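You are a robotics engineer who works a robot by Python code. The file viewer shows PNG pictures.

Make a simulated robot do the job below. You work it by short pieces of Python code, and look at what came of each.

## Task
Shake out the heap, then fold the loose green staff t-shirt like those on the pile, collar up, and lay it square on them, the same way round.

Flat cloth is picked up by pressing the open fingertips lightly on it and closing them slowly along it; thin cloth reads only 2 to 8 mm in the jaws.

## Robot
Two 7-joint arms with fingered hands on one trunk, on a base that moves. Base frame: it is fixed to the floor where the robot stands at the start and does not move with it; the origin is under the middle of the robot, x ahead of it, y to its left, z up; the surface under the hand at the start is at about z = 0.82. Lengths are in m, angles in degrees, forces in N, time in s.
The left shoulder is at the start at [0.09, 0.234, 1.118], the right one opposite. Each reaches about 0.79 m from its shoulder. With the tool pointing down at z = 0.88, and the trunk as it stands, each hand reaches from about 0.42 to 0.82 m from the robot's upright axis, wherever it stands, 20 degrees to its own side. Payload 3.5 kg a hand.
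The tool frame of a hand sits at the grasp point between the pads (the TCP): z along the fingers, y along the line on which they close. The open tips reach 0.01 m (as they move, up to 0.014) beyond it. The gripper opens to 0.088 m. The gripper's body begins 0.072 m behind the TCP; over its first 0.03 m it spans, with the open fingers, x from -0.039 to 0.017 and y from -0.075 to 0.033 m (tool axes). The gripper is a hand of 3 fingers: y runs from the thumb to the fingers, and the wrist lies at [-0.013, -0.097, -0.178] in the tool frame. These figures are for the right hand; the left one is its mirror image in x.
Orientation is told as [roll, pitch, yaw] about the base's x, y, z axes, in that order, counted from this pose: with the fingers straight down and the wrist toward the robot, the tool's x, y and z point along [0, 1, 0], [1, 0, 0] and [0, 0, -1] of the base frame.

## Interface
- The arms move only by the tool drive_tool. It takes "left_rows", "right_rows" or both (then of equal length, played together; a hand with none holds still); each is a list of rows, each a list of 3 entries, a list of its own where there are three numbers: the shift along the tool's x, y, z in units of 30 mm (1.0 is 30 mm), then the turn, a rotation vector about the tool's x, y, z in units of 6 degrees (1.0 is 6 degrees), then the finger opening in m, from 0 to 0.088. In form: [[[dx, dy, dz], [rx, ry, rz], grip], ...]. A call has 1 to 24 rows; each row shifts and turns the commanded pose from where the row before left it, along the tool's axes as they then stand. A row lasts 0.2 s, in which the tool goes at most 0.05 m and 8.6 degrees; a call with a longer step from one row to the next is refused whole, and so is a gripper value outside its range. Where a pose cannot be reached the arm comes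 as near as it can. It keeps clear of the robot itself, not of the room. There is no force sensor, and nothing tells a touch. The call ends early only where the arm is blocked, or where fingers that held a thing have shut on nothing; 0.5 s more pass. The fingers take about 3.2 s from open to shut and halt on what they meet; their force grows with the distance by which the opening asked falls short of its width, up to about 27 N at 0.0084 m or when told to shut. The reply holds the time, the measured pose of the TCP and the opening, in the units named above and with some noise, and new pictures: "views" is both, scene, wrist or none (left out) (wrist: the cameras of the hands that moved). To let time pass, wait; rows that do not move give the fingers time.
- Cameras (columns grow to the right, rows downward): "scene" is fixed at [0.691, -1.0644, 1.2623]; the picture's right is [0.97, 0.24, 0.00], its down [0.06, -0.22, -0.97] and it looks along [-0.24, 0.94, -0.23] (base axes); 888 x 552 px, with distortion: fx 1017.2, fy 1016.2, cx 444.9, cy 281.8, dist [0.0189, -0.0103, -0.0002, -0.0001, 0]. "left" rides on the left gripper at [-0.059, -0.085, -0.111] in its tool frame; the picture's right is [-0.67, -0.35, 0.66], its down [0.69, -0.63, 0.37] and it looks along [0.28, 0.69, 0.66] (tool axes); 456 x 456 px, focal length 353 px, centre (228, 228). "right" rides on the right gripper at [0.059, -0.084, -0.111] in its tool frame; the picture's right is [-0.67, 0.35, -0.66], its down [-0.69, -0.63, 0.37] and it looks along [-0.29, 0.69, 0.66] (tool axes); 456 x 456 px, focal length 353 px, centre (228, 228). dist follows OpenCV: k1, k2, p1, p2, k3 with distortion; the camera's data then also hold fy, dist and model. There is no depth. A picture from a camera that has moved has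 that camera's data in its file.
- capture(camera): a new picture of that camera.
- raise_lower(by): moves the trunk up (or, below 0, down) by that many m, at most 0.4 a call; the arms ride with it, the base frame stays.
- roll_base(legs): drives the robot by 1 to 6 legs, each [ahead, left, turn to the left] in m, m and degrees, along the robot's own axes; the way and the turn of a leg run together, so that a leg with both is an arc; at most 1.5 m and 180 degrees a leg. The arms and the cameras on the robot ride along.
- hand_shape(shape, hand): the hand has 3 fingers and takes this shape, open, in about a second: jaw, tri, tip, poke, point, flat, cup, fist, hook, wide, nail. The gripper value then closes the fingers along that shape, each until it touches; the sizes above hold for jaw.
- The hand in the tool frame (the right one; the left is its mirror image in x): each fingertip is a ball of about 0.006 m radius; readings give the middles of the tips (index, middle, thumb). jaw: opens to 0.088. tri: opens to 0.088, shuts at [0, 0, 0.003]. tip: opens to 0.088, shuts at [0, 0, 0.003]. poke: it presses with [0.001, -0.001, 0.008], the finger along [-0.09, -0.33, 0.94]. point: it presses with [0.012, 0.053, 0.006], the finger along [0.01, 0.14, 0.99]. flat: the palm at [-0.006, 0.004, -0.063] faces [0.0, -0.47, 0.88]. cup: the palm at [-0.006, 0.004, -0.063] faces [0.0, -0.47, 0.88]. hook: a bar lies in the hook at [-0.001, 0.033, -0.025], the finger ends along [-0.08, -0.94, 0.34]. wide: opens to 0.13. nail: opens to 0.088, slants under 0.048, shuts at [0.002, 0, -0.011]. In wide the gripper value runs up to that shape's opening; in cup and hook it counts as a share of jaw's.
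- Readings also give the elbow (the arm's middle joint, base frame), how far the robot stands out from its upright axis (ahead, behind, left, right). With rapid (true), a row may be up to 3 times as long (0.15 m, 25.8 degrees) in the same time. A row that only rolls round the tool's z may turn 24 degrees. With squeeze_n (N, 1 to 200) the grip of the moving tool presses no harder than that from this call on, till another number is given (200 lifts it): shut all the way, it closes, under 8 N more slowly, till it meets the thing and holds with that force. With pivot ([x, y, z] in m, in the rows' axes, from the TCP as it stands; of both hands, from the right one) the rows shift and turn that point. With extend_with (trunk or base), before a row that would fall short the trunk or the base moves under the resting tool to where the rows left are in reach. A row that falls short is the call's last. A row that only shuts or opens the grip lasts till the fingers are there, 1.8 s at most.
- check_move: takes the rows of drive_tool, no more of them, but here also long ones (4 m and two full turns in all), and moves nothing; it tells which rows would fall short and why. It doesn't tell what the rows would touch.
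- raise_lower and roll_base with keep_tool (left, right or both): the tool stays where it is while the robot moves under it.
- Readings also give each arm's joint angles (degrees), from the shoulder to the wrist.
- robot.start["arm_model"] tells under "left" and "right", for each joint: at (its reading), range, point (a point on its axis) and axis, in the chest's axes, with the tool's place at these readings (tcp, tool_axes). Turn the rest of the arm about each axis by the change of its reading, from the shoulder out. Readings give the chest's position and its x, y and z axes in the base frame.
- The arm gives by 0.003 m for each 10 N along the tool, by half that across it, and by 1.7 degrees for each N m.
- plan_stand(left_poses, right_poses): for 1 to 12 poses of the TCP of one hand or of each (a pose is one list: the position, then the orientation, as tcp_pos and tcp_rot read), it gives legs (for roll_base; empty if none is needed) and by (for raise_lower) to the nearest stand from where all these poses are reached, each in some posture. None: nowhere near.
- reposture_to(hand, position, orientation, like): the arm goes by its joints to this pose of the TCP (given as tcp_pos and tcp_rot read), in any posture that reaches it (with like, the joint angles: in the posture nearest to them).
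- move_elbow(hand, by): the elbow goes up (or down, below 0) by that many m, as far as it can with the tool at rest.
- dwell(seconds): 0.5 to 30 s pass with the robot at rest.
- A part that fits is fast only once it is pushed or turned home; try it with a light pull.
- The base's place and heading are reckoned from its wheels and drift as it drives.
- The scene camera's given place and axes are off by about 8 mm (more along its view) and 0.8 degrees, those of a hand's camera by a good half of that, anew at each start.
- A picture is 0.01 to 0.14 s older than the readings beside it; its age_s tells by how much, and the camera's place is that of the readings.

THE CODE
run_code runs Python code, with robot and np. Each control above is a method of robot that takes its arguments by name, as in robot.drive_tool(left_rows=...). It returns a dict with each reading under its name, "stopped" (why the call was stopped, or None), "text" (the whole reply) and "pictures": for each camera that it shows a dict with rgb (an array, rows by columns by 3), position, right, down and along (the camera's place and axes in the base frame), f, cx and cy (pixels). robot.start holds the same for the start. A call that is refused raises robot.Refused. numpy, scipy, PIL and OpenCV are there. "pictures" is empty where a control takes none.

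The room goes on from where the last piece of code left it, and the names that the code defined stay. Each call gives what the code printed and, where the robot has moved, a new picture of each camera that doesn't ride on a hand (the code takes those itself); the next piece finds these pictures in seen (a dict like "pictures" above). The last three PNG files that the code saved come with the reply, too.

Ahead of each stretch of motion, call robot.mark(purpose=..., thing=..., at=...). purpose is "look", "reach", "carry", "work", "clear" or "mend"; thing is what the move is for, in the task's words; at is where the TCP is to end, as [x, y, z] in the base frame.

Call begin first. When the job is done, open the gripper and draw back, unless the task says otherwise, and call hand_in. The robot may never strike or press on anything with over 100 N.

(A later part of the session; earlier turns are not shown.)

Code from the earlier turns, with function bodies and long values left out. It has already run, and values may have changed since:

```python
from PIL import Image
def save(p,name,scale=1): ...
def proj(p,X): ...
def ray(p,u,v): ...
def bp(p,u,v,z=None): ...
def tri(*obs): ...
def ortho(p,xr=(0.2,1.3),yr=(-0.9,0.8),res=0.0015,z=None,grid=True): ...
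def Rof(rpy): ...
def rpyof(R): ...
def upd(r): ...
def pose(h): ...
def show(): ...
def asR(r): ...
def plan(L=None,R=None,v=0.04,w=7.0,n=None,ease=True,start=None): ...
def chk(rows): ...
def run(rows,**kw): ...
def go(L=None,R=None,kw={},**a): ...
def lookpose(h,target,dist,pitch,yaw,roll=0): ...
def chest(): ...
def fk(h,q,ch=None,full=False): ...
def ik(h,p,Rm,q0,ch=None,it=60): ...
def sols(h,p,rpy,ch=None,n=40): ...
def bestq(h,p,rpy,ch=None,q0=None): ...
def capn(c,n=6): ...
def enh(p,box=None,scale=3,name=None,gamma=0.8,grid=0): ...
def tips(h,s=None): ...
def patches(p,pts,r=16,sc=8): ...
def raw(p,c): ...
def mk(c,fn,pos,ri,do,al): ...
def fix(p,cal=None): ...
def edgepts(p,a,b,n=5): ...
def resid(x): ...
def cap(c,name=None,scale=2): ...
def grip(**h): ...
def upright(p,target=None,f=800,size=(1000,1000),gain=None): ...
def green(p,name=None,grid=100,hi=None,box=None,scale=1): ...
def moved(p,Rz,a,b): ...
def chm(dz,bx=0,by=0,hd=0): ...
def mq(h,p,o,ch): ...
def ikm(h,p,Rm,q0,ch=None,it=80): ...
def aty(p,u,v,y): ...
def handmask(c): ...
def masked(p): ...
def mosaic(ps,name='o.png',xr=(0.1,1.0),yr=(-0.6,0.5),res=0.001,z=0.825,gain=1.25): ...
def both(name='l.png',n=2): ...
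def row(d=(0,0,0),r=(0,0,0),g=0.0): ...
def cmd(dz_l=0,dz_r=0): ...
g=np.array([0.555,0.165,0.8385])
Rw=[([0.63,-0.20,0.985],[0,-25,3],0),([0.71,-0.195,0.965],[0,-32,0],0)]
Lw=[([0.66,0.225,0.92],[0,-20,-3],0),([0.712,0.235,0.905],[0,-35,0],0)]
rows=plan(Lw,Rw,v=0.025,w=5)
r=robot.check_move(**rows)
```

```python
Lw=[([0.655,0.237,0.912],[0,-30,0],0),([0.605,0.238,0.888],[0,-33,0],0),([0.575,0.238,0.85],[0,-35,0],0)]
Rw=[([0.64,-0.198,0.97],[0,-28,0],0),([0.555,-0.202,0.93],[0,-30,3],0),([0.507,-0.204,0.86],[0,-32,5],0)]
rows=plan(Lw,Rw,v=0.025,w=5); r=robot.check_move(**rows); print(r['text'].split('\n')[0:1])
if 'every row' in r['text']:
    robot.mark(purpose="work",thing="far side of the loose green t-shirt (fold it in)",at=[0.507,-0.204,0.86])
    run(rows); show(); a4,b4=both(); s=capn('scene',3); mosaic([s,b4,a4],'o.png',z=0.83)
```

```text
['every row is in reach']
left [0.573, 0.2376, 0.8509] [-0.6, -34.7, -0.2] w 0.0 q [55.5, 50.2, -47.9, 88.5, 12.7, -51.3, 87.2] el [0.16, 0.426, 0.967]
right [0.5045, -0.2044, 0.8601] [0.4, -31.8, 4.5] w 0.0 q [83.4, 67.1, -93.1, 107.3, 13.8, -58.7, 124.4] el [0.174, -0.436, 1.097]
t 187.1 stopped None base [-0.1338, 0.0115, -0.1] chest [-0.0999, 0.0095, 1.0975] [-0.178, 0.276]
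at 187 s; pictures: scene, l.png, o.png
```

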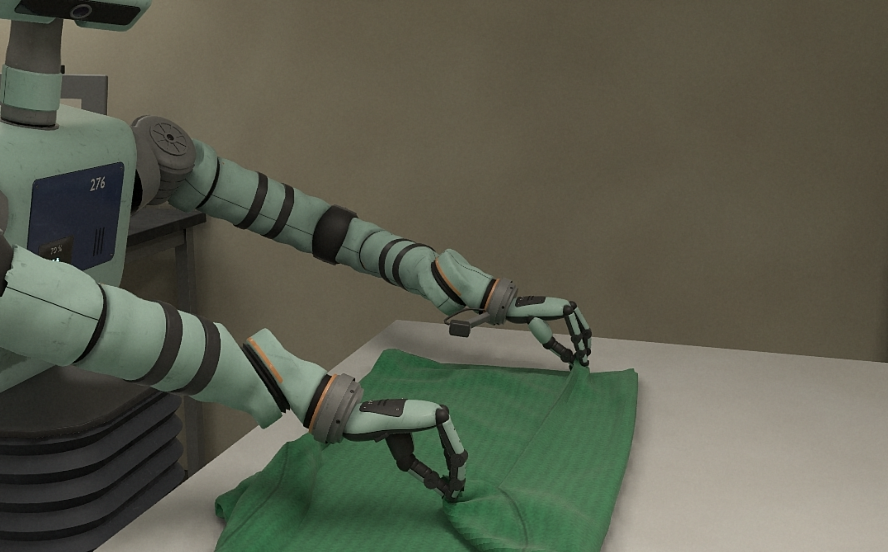

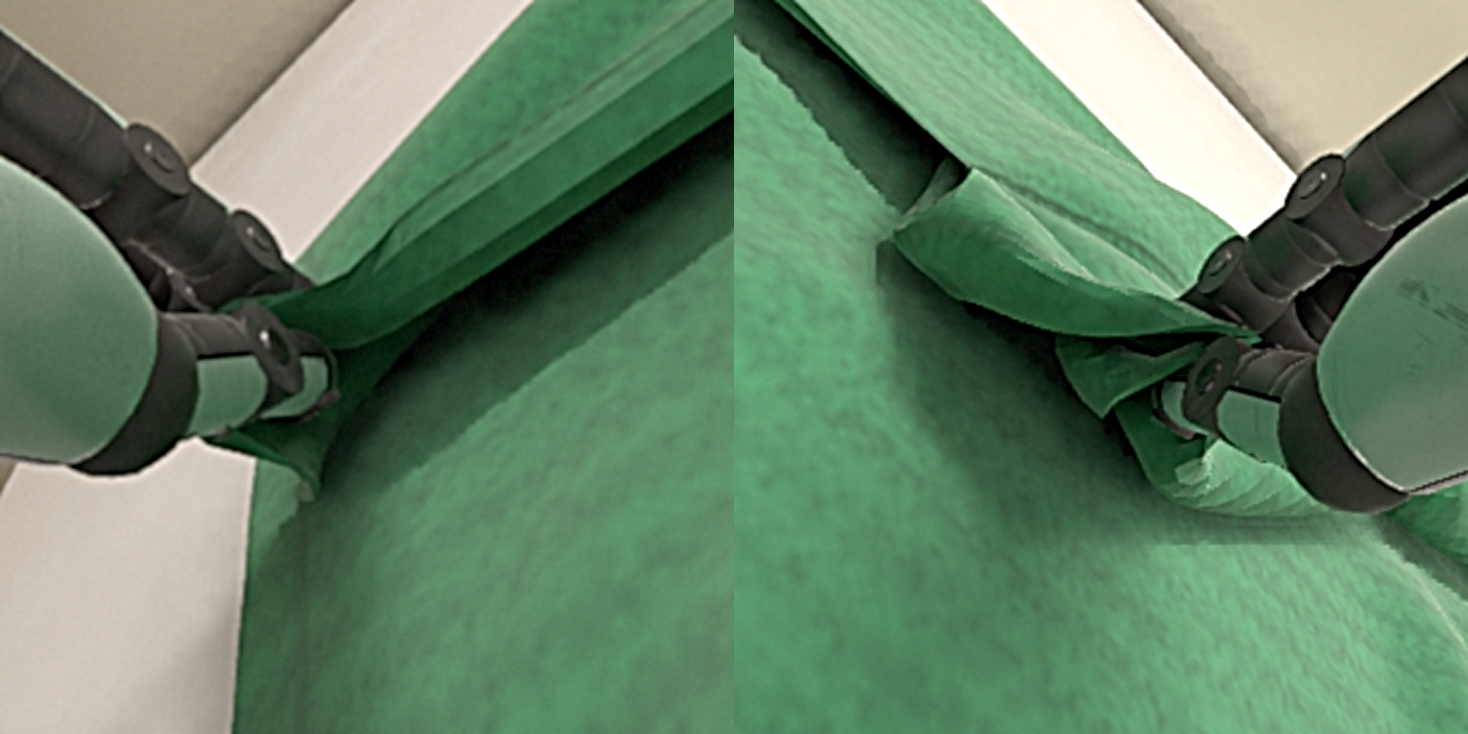

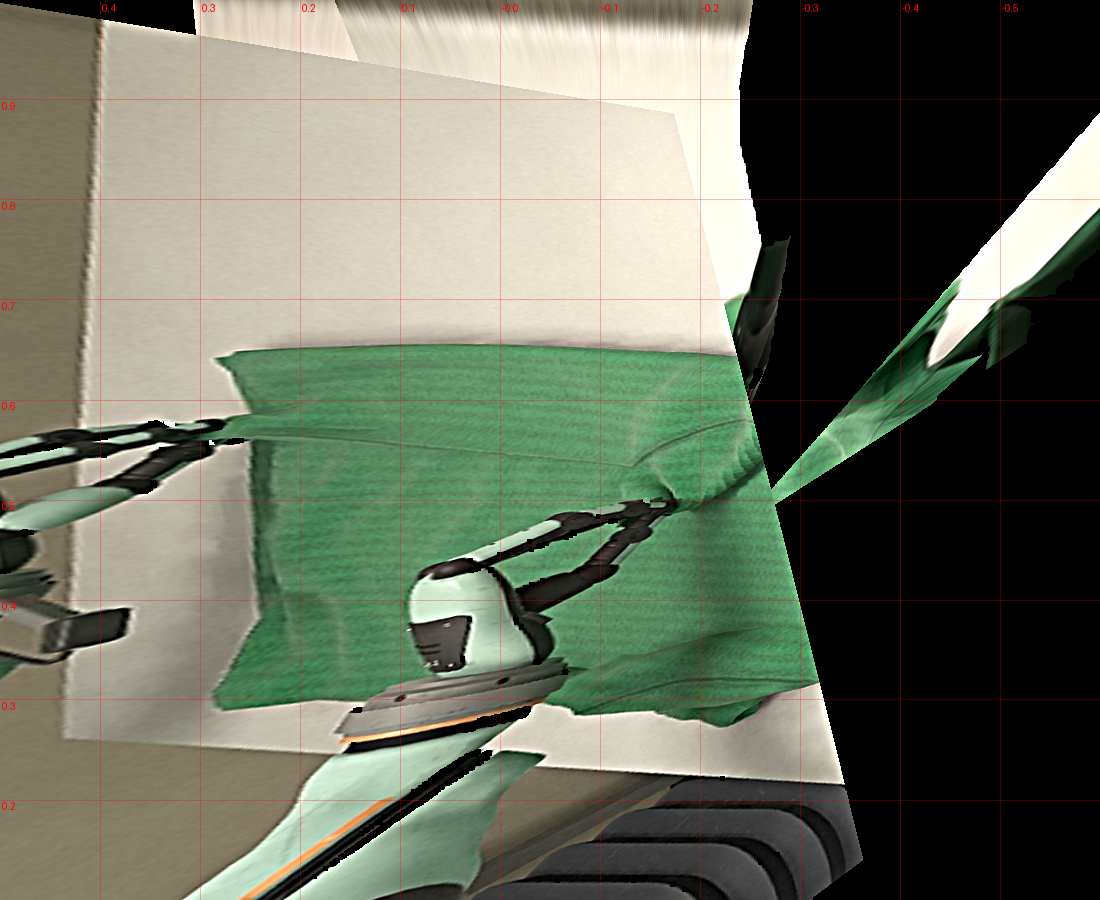

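```python
Lw=[([0.558,0.238,0.888],[0,-30,0],0.03),([0.46,0.25,0.98],[0,-8,-25],0.04),([0.35,0.24,1.05],[0,12,-50],0.04)]
Rw=[([0.49,-0.206,0.90],[0,-28,5],0.03),([0.42,-0.28,0.99],[0,-5,35],0.04),([0.35,-0.33,1.05],[0,20,60],0.04)]
rows=plan(Lw,Rw,v=0.04,w=7); r=robot.check_move(**rows); print(r['text'].split('\n')[0:1])
if 'every row' in r['text']:
    robot.mark(purpose="clear",thing="far side of the loose green t-shirt",at=[0.49,-0.206,0.90])
    grip(left=0.028,right=0.03)
    robot.mark(purpose="reach",thing="near sleeve and hem corner of the loose green t-shirt",at=[0.29,-0.2,0.83])
    run(rows); show(); a6=capn('left',4); b6=capn('right',4); s=capn('scene',3); mosaic([b6,a6,s],'o.png',z=0.83); green(b6,'r.png',grid=20,scale=4,box=(0,0,260,300)); mosaic([a6],'l.png',z=0.83)
```

```text
['every row is in reach']
left [0.3487, 0.2379, 1.0487] [0.3, 12.1, -49.7] w 0.0397 q [90.6, 81.9, -54.0, 109.3, 133.3, -94.1, 30.2] el [0.124, 0.489, 1.17]
right [0.3493, -0.3294, 1.0489] [-0.5, 20.1, 60.1] w 0.0389 q [132.9, 90.1, -113.2, 97.6, 149.7, -88.0, -8.7] el [0.073, -0.468, 1.248]
t 192.1 stopped None base [-0.1338, 0.0115, -0.1] chest [-0.101, 0.0094, 1.0987] [-0.178, 0.276]
at 192 s; pictures: scene, o.png, r.png, l.png
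```

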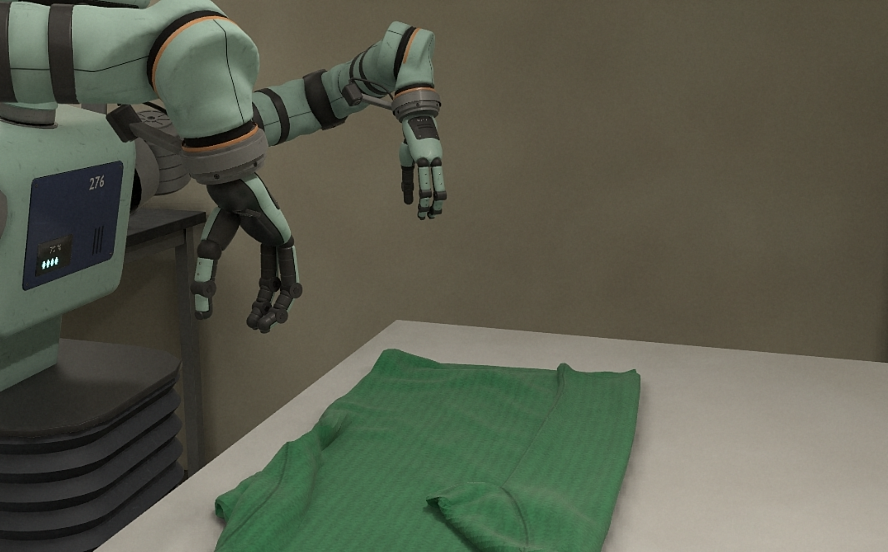

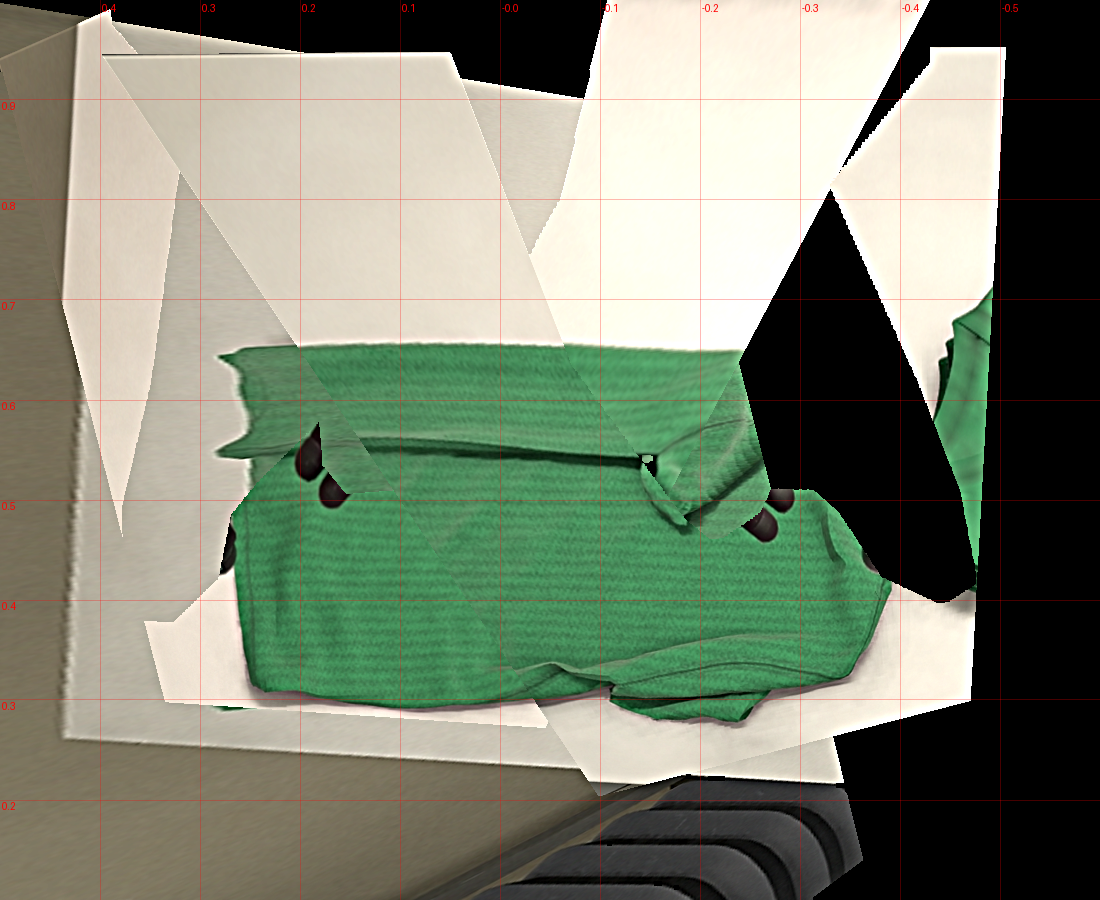

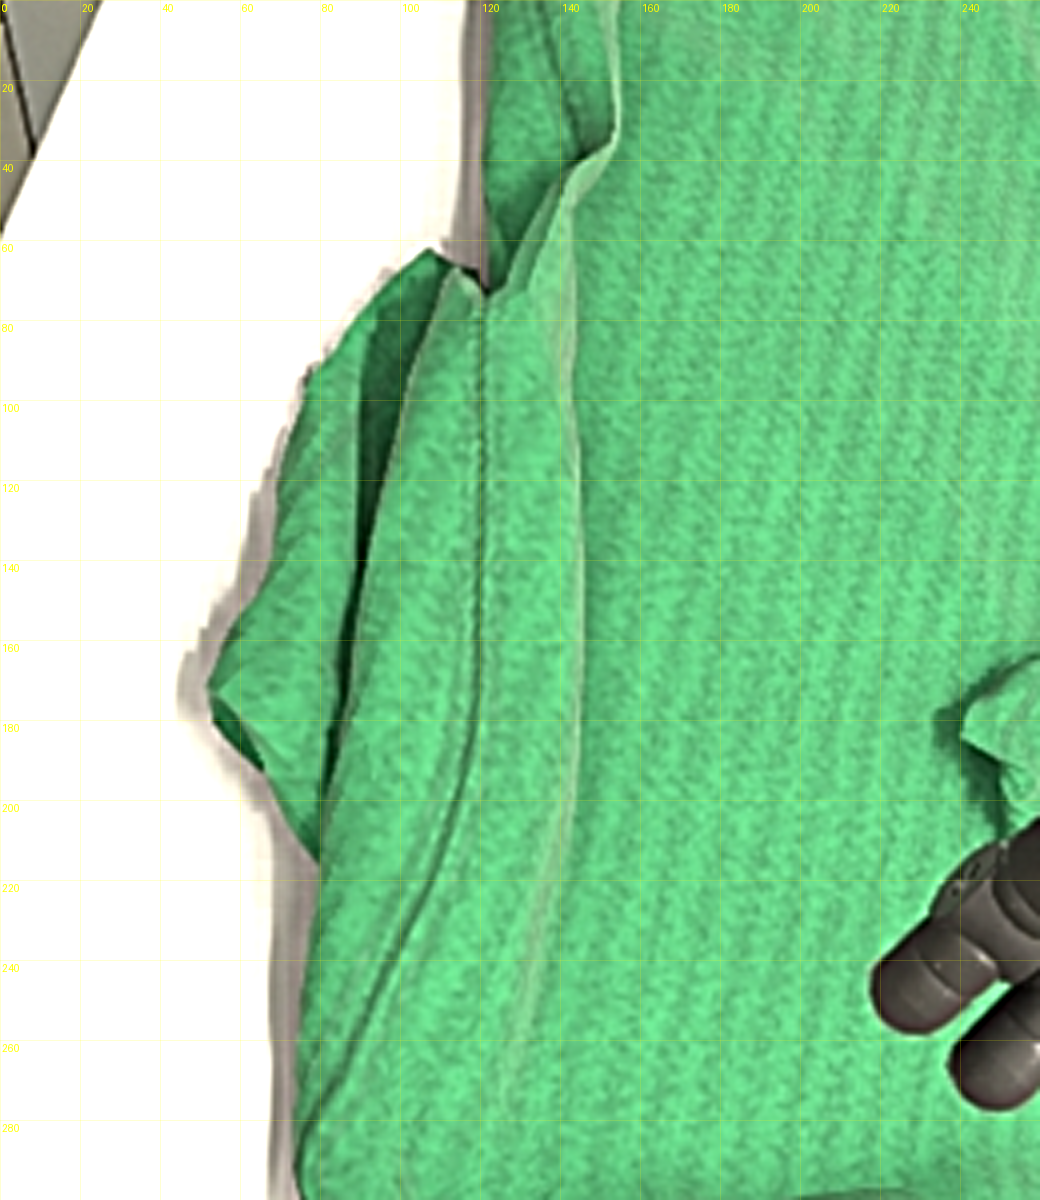

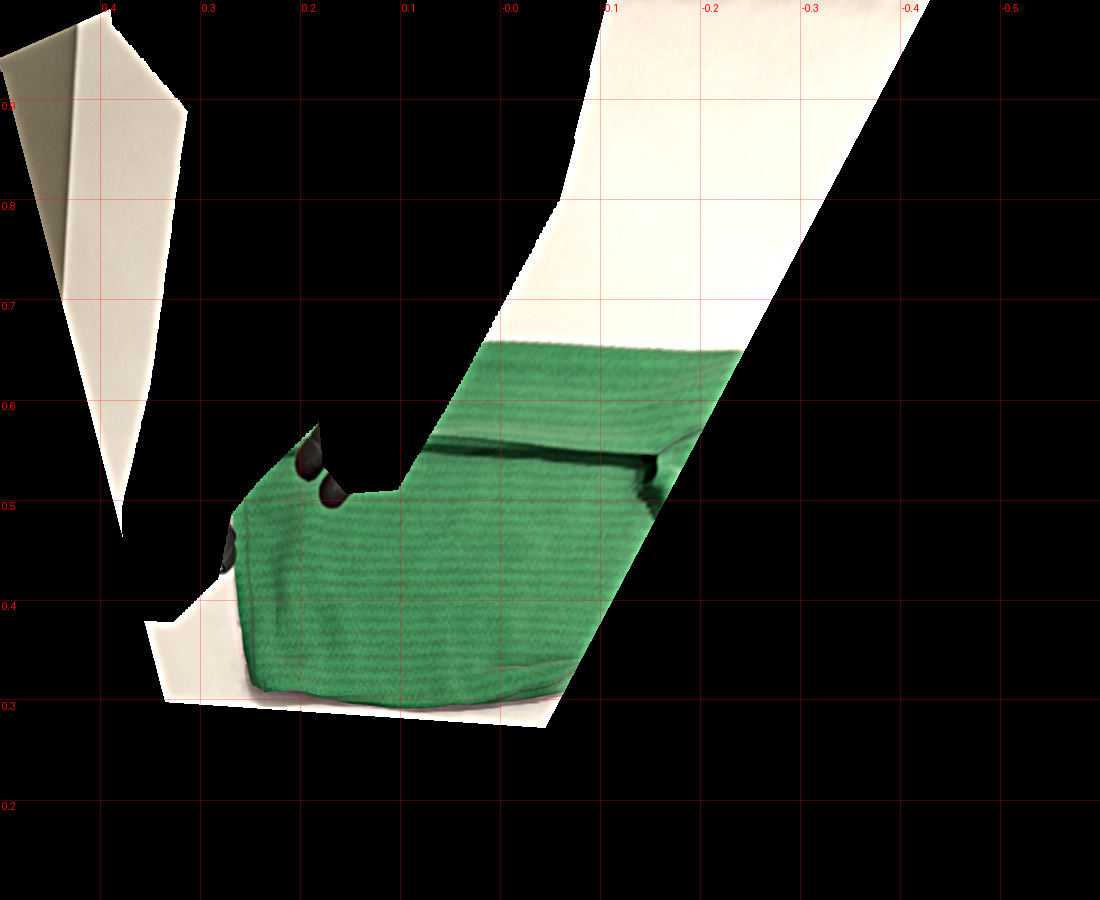

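```python
s=capn('scene',8)
A=np.array(green(s,grid=20,box=(200,430,330,552),scale=6)); B=np.array(green(s,grid=20,box=(330,330,460,452),scale=6)); Image.fromarray(np.hstack([A,B])).save('s.png')
green(a6,'l.png',grid=20,scale=5,box=(300,280,456,456))
print('tip',tri((b6,52,172),(s,215,501)),tri((b6,53,180),(s,216,513)))
print('armpit',tri((b6,121,73),(s,289,441)))
print('upper edge',[bp(b6,u,v,0.84) for u,v in[(100,105),(88,150),(81,200)]])
```

```text
tip (array([ 0.279, -0.239,  0.834]), [0.00042027497716810977, 0.00042027497716803637]) (array([ 0.282, -0.243,  0.824]), [0.00040779029779435607, 0.0004077902977943232])
armpit (array([ 0.312, -0.131,  0.856]), [0.00020159659128195413, 0.000201596591282139])
upper edge [array([ 0.303, -0.162,  0.84 ]), array([ 0.303, -0.21 ,  0.84 ]), array([ 0.308, -0.258,  0.84 ])]
at 192 s; pictures: s.png, l.png
```

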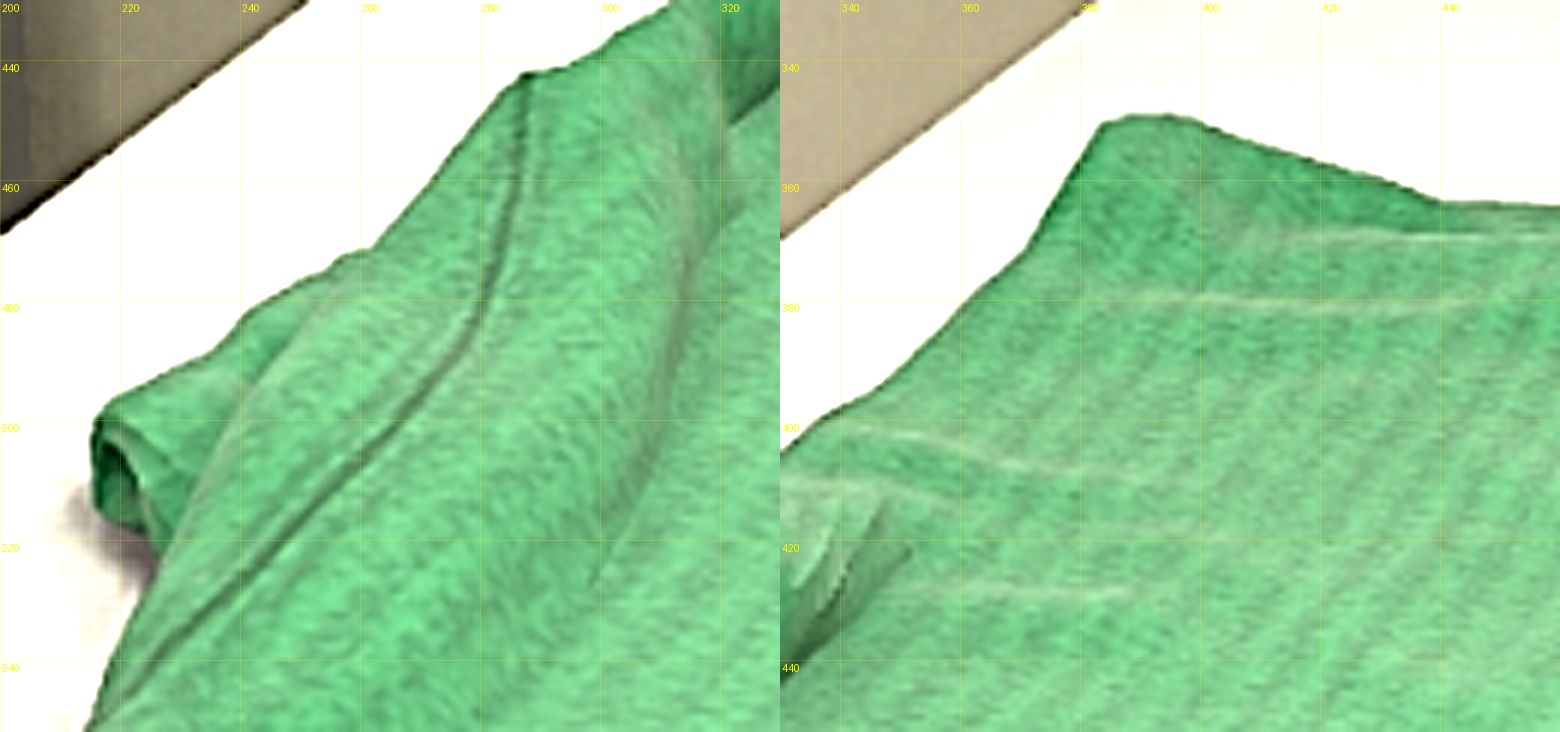

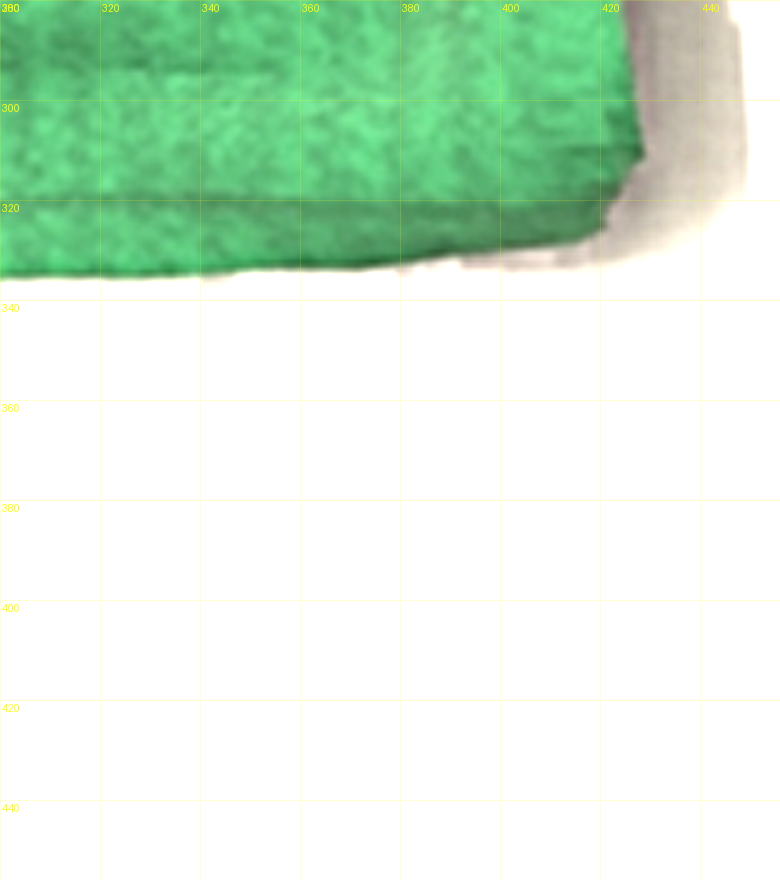

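```python
print(tri((a6,420,326),(s,384,350)),tri((a6,428,311),(s,377,362)))
gl=np.array([0.317,0.222,0.831]); gr=np.array([0.275,-0.228,0.831]); ol=[0,0,0]; orr=[0,0,25]
rows=plan([(gl+[-0.005,0,0.05],ol,0.045)],[(gr+[-0.005,0,0.04],orr,0.03)],v=0.035,w=7); r=robot.check_move(**rows); print(r['text'].split('\n')[0:1])
if 'every row' in r['text']:
    run(rows); show(); a7,b7=both(n=3)
    print(proj(b7,np.array([[0.279,-0.239,0.834],[0.303,-0.21,0.84],[0.293,-0.22,0.83]])))
    mosaic([b7,a7],'o.png',xr=(0.2,0.45),yr=(-0.35,0.35),res=0.0005,z=0.835)
```

```text
(array([0.307, 0.246, 0.841]), [0.006489011805621415, 0.006489011805621439]) (array([0.302, 0.233, 0.827]), [0.007377161121055004, 0.00737716112105504])
['every row is in reach']
left [0.3124, 0.2225, 0.8806] [0.0, -0.1, 0.0] w 0.0439 q [72.6, 80.5, -67.4, 139.1, 71.8, -88.4, 110.4] el [0.117, 0.502, 1.109]
right [0.2697, -0.2276, 0.872] [0.2, 0.2, 25.0] w 0.0304 q [111.2, 95.7, -120.3, 142.9, 53.2, -44.5, 80.1] el [0.06, -0.495, 1.196]
t 194.9 stopped None base [-0.1338, 0.0115, -0.1] chest [-0.1013, 0.0094, 1.0981] [-0.178, 0.276]
[[193.173 325.991]
 [204.976 255.237]
 [190.205 283.529]]
at 195 s; pictures: scene, l.png, o.png
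```

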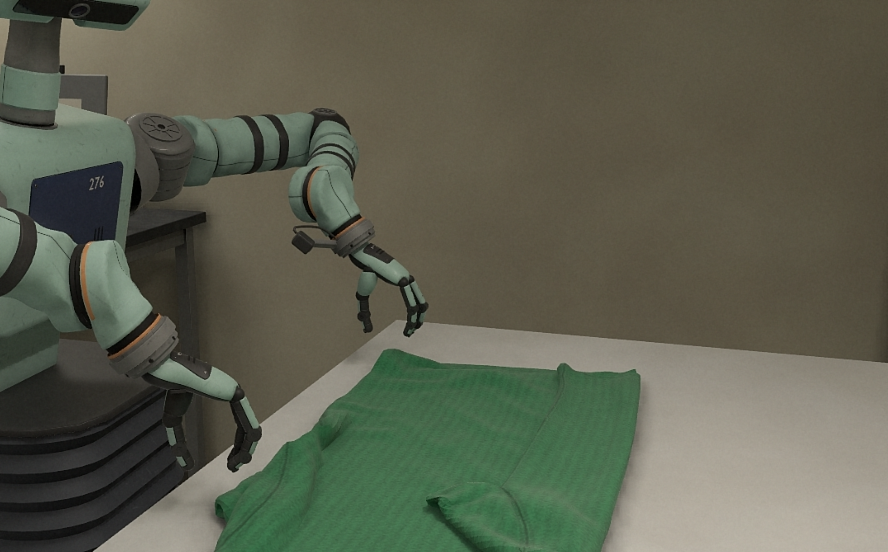

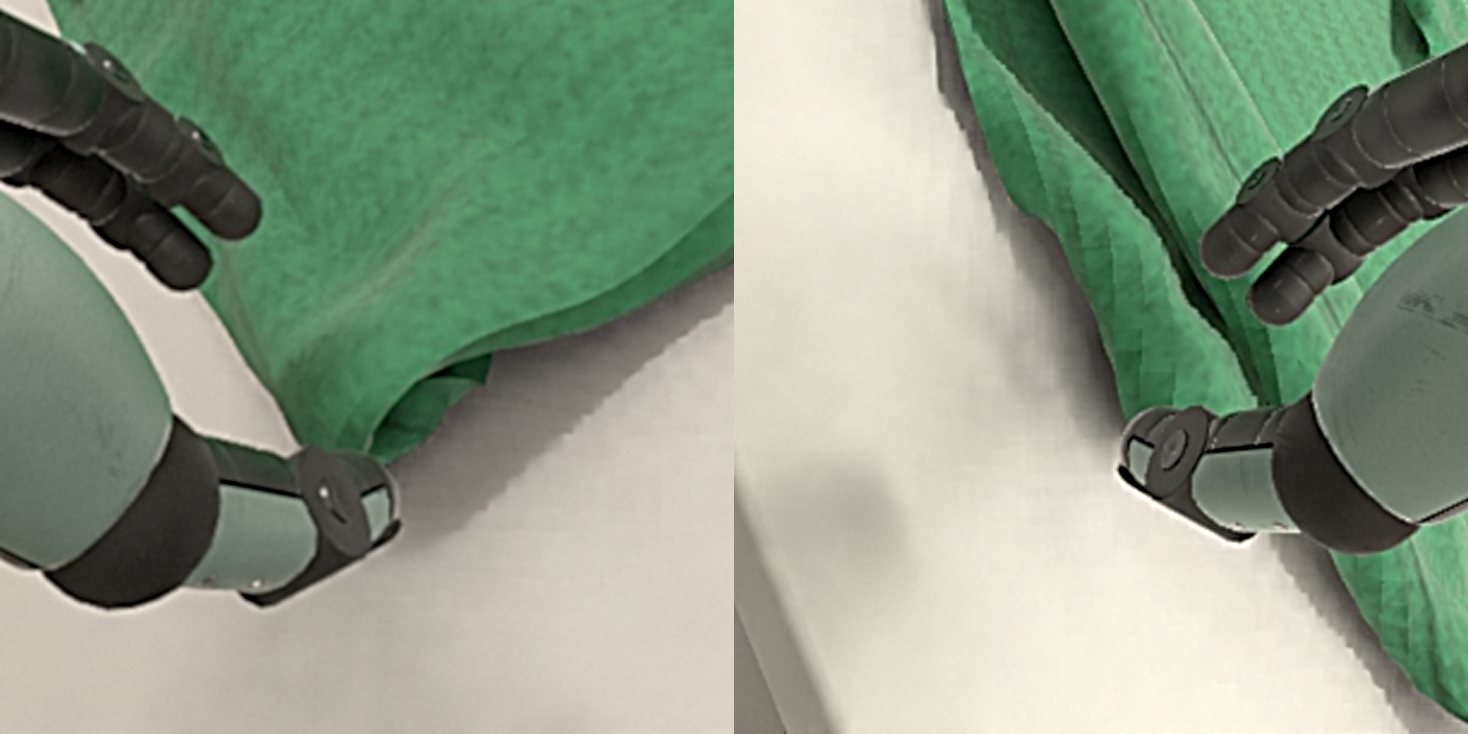

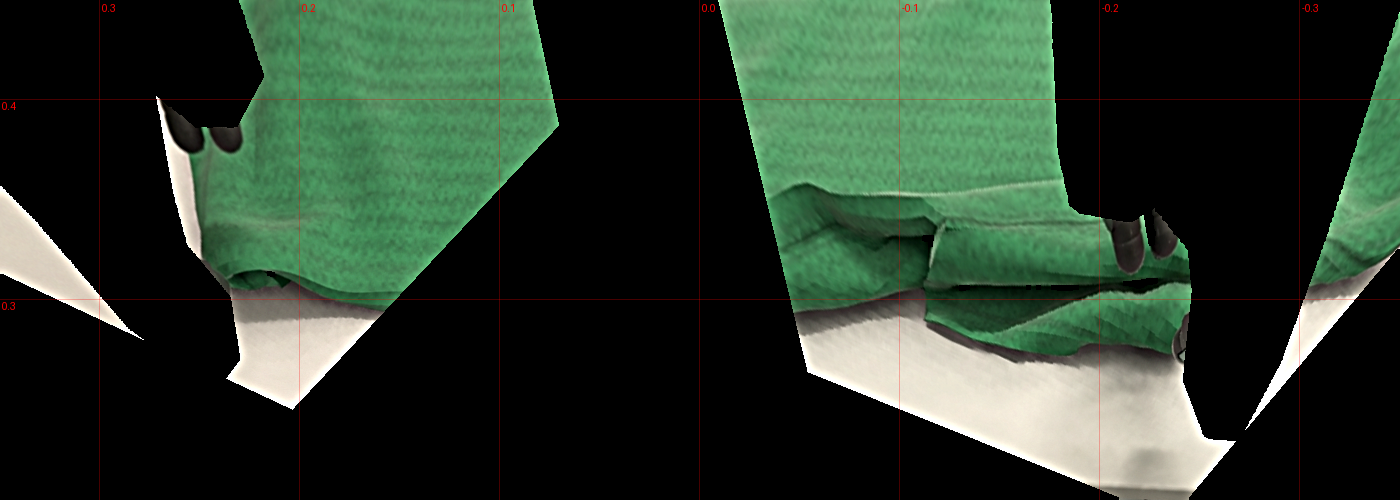

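```python
gl=np.array([0.318,0.224,0.830]); gr=np.array([0.276,-0.226,0.830])
rows=plan([(gl,ol,0.045)],[(gr,orr,0.03)],v=0.02); r=robot.check_move(**rows); print(r['text'].split('\n')[0:1])
if 'every row' in r['text']:
    L=rows['left_rows']+[row(g=0.045)]+[row((0,0.0015,0)) for _ in range(8)]+[row()]*2
    R=rows['right_rows']+[row(g=0.03)]+[row((0,0.0018,0)) for _ in range(5)]+[row()]*5
    run(dict(left_rows=L,right_rows=R)); show(); both()
```

```text
['every row is in reach']
left [0.3303, 0.224, 0.8323] [0.0, -0.2, -0.1] w 0.0 q [66.4, 75.5, -69.5, 132.6, 61.5, -83.9, 108.1] el [0.124, 0.496, 1.076]
right [0.2846, -0.2228, 0.8312] [0.1, 0.2, 25.0] w 0.0 q [103.6, 88.0, -119.7, 137.5, 40.8, -42.6, 89.6] el [0.097, -0.483, 1.18]
t 198.4 stopped None base [-0.1338, 0.0115, -0.1] chest [-0.1021, 0.0093, 1.0984] [-0.178, 0.276]
at 199 s; pictures: scene, l.png
```

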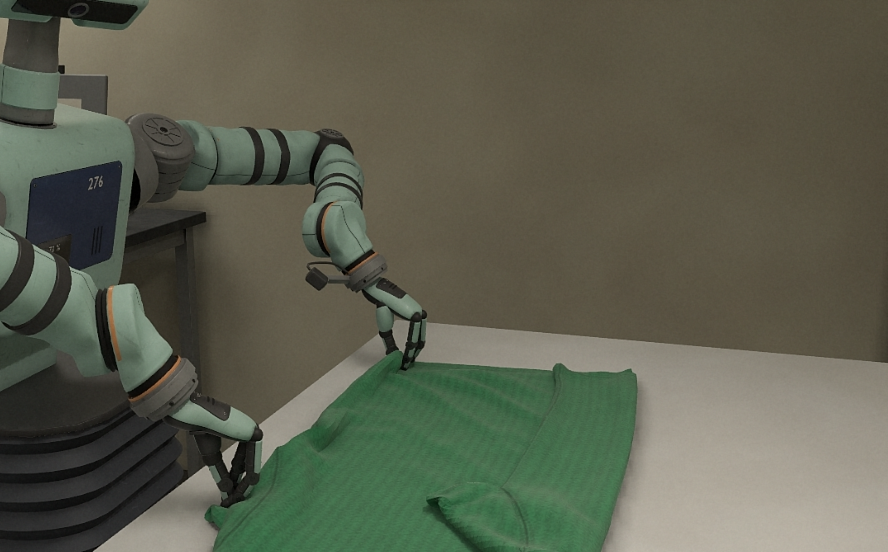

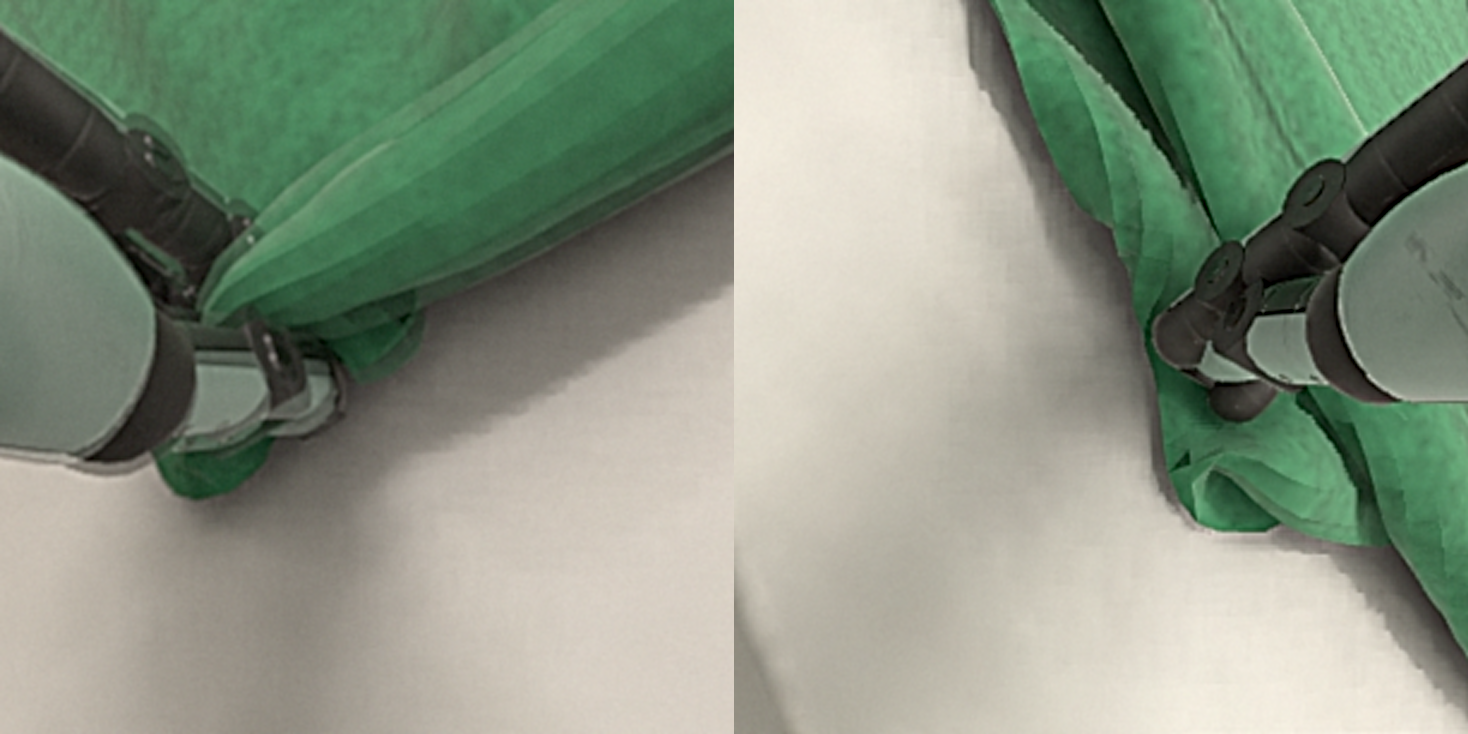

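```python
robot.mark(purpose="mend",thing="near sleeve of the loose green t-shirt (missed pinch)",at=[0.262,-0.235,0.83])
st=cmd(0.002,0.001)
rows=plan(None,[([0.256,-0.236,0.8295],[0,3,25],0)],v=0.008,start=st); r=robot.check_move(**rows); print(r['text'].split('\n')[0:1])
if 'every row' in r['text']:
    run(rows); show(); a7,b7=both(n=3); mosaic([b7],'o.png',xr=(0.18,0.42),yr=(-0.35,-0.05),res=0.0003,z=0.83)
```

```text
['every row is in reach']
left [0.3299, 0.2241, 0.8329] [-0.1, -0.3, -0.1] w 0.0 q [66.4, 75.6, -69.5, 132.7, 61.6, -83.9, 108.0] el [0.124, 0.496, 1.076]
right [0.2563, -0.2354, 0.831] [-0.2, 2.5, 25.2] w 0.0 q [103.9, 92.5, -121.7, 141.5, 42.8, -43.8, 85.9] el [0.075, -0.493, 1.182]
t 200.2 stopped None base [-0.1338, 0.0115, -0.1] chest [-0.1025, 0.0094, 1.0985] [-0.178, 0.276]
at 200 s; pictures: scene, l.png, o.png
```

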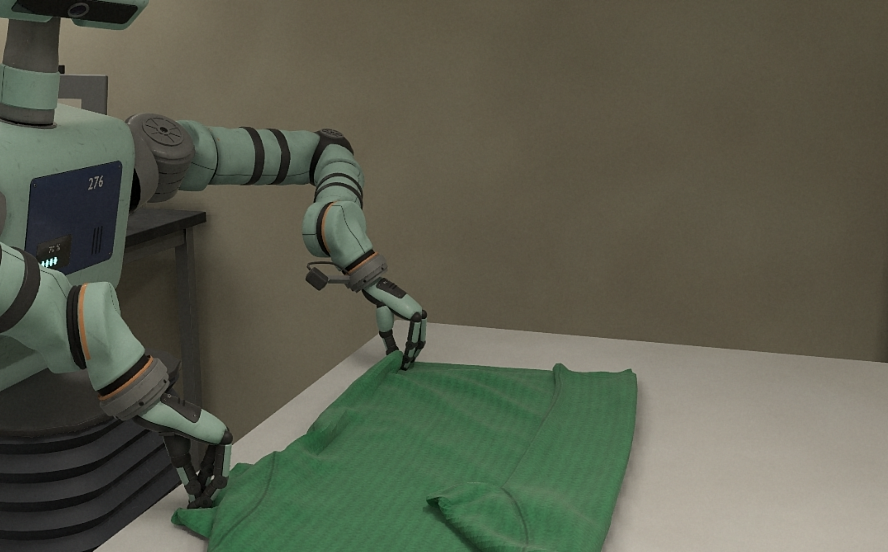

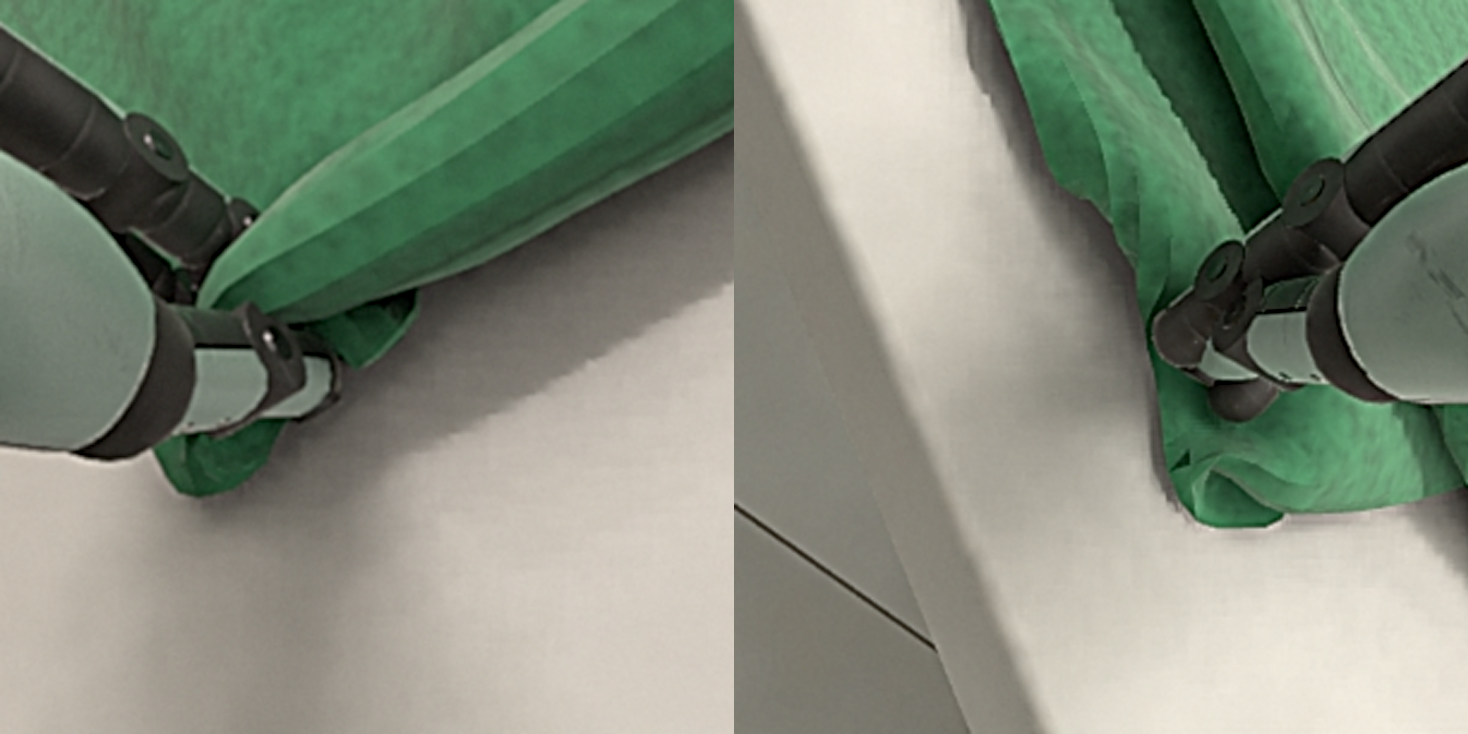

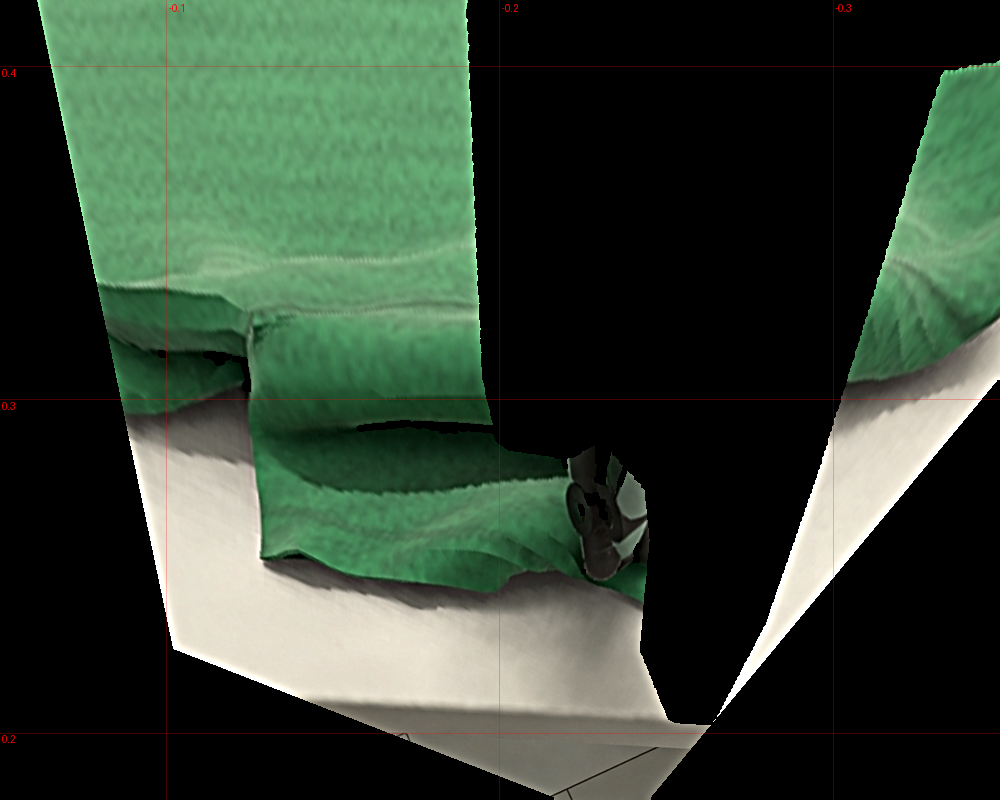

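```python
st=cmd(0.002,0.0015)
r1=plan(None,[([0.268,-0.234,0.852],[0,3,18],0.0)],v=0.015,start=st); run(r1); grip(right=0.04)
rows=plan(None,[([0.266,-0.233,0.8285],[0,0,12],0.04)],v=0.012); r=robot.check_move(**rows); print(r['text'].split('\n')[0:1])
if 'every row' in r['text']:
    run(rows); show(); b7=capn('right',1); save(b7,'r.png',2)
    grip(right=0.0); show(); both()
```

```text
['every row is in reach']
left [0.3299, 0.224, 0.8329] [-0.1, -0.3, -0.1] w 0.0 q [66.4, 75.5, -69.5, 132.6, 61.6, -83.9, 108.1] el [0.124, 0.496, 1.076]
right [0.2668, -0.2326, 0.8313] [-0.1, -0.3, 12.0] w 0.0405 q [99.7, 89.1, -117.3, 143.5, 39.5, -58.2, 108.8] el [0.091, -0.488, 1.173]
t 203.7 stopped None base [-0.1338, 0.0115, -0.1] chest [-0.1026, 0.0094, 1.0986] [-0.178, 0.276]
left [0.3299, 0.224, 0.8329] [-0.1, -0.3, -0.1] w 0.0 q [66.4, 75.5, -69.5, 132.6, 61.6, -83.9, 108.0] el [0.124, 0.496, 1.076]
right [0.2666, -0.2318, 0.8313] [0.0, -0.2, 12.0] w 0.0 q [99.8, 88.9, -117.3, 143.4, 39.8, -58.2, 108.8] el [0.092, -0.488, 1.173]
t 206.2 stopped None base [-0.1338, 0.0115, -0.1] chest [-0.1027, 0.0096, 1.0985] [-0.178, 0.276]
at 208 s; pictures: scene, r.png, l.png
```

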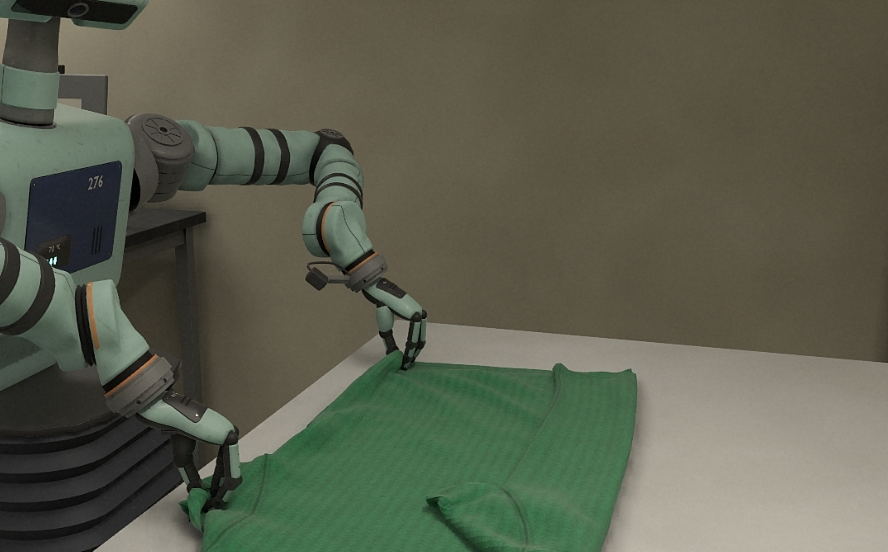

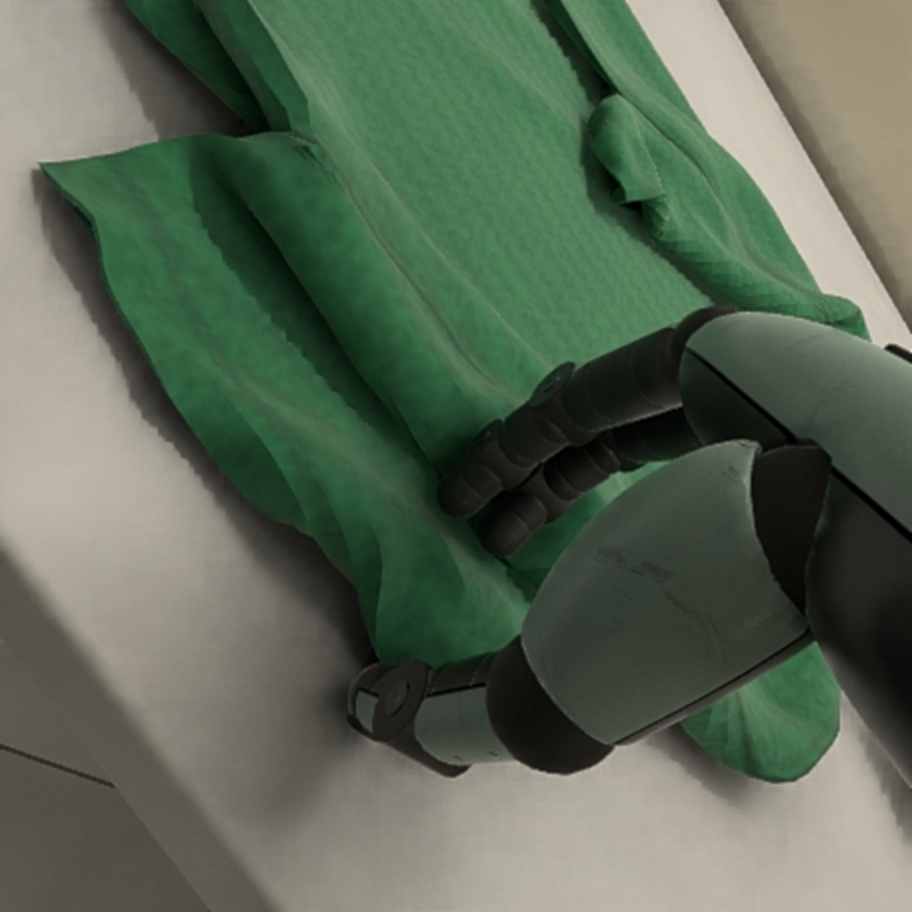

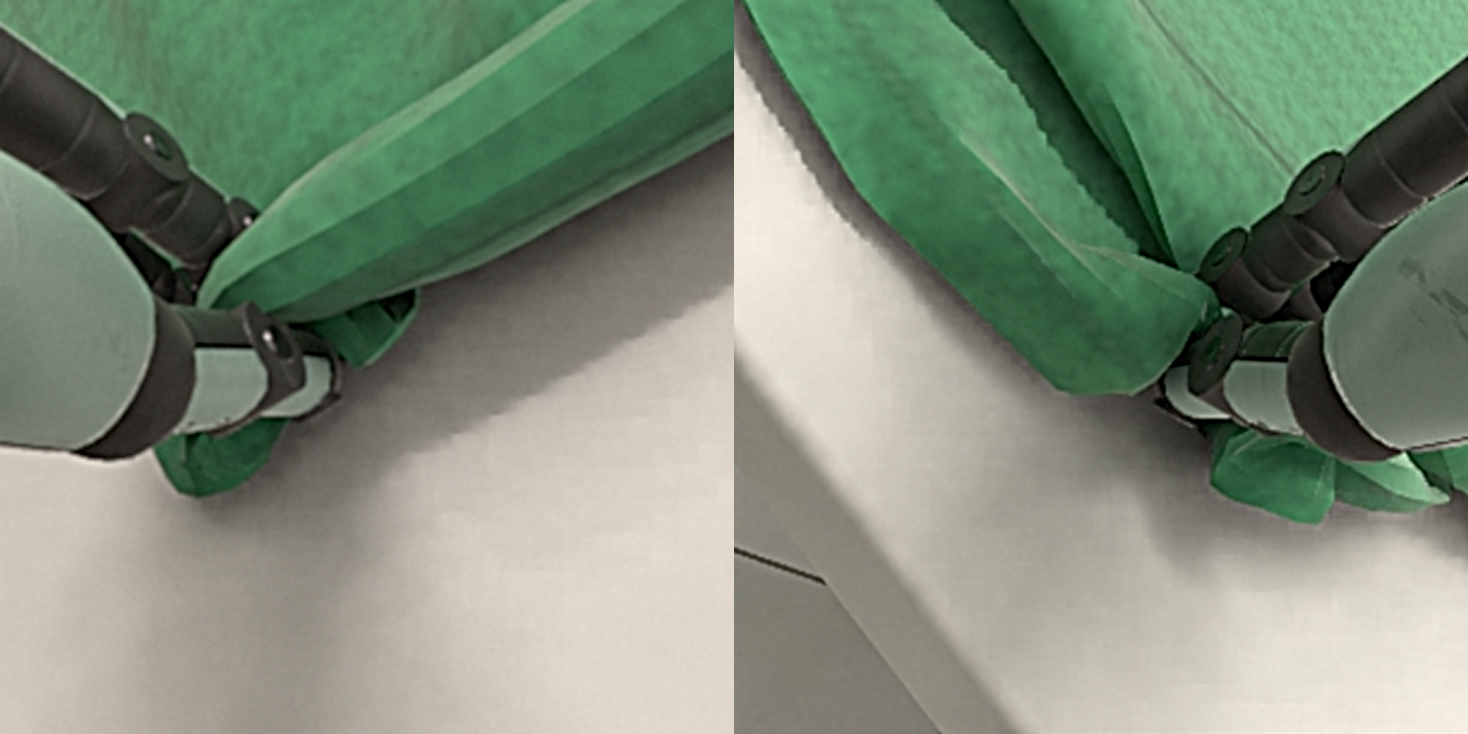

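```python
Lw=[([0.332,0.225,0.856],[0,5,0],0),([0.35,0.226,0.878],[0,12,0],0)]
Rw=[([0.262,-0.25,0.89],[0,14,15],0),([0.30,-0.26,0.975],[0,20,12],0)]
rows=plan(Lw,Rw,v=0.025,w=5,start=cmd(0.0025,0.003)); r=robot.check_move(**rows); print(r['text'].split('\n')[0:1])
if 'every row' in r['text']:
    robot.mark(purpose="work",thing="near side of the loose green t-shirt (fold it in)",at=[0.56,-0.27,0.86])
    run(rows); show(); a8=capn('left',2); b8=capn('right',2); Image.fromarray(np.hstack([np.array(enh(a8,None,1.7)),np.array(enh(b8,None,1.7))])).save('l.png'); s=capn('scene',3); green(s,'s.png',box=(150,300,660,552),scale=2.5,grid=50)
```

```text
['every row is in reach']
left [0.3504, 0.2259, 0.8778] [-0.1, 12.4, -0.1] w 0.0 q [78.0, 75.2, -67.6, 122.3, 90.4, -87.2, 95.0] el [0.143, 0.483, 1.11]
right [0.3003, -0.261, 0.9739] [0.2, 20.5, 12.0] w 0.0 q [133.2, 91.5, -118.2, 124.1, 118.4, -72.7, 61.8] el [0.069, -0.473, 1.242]
t 214.1 stopped None base [-0.1338, 0.0115, -0.1] chest [-0.1007, 0.0094, 1.0975] [-0.178, 0.276]
at 214 s; pictures: scene, l.png, s.png
```

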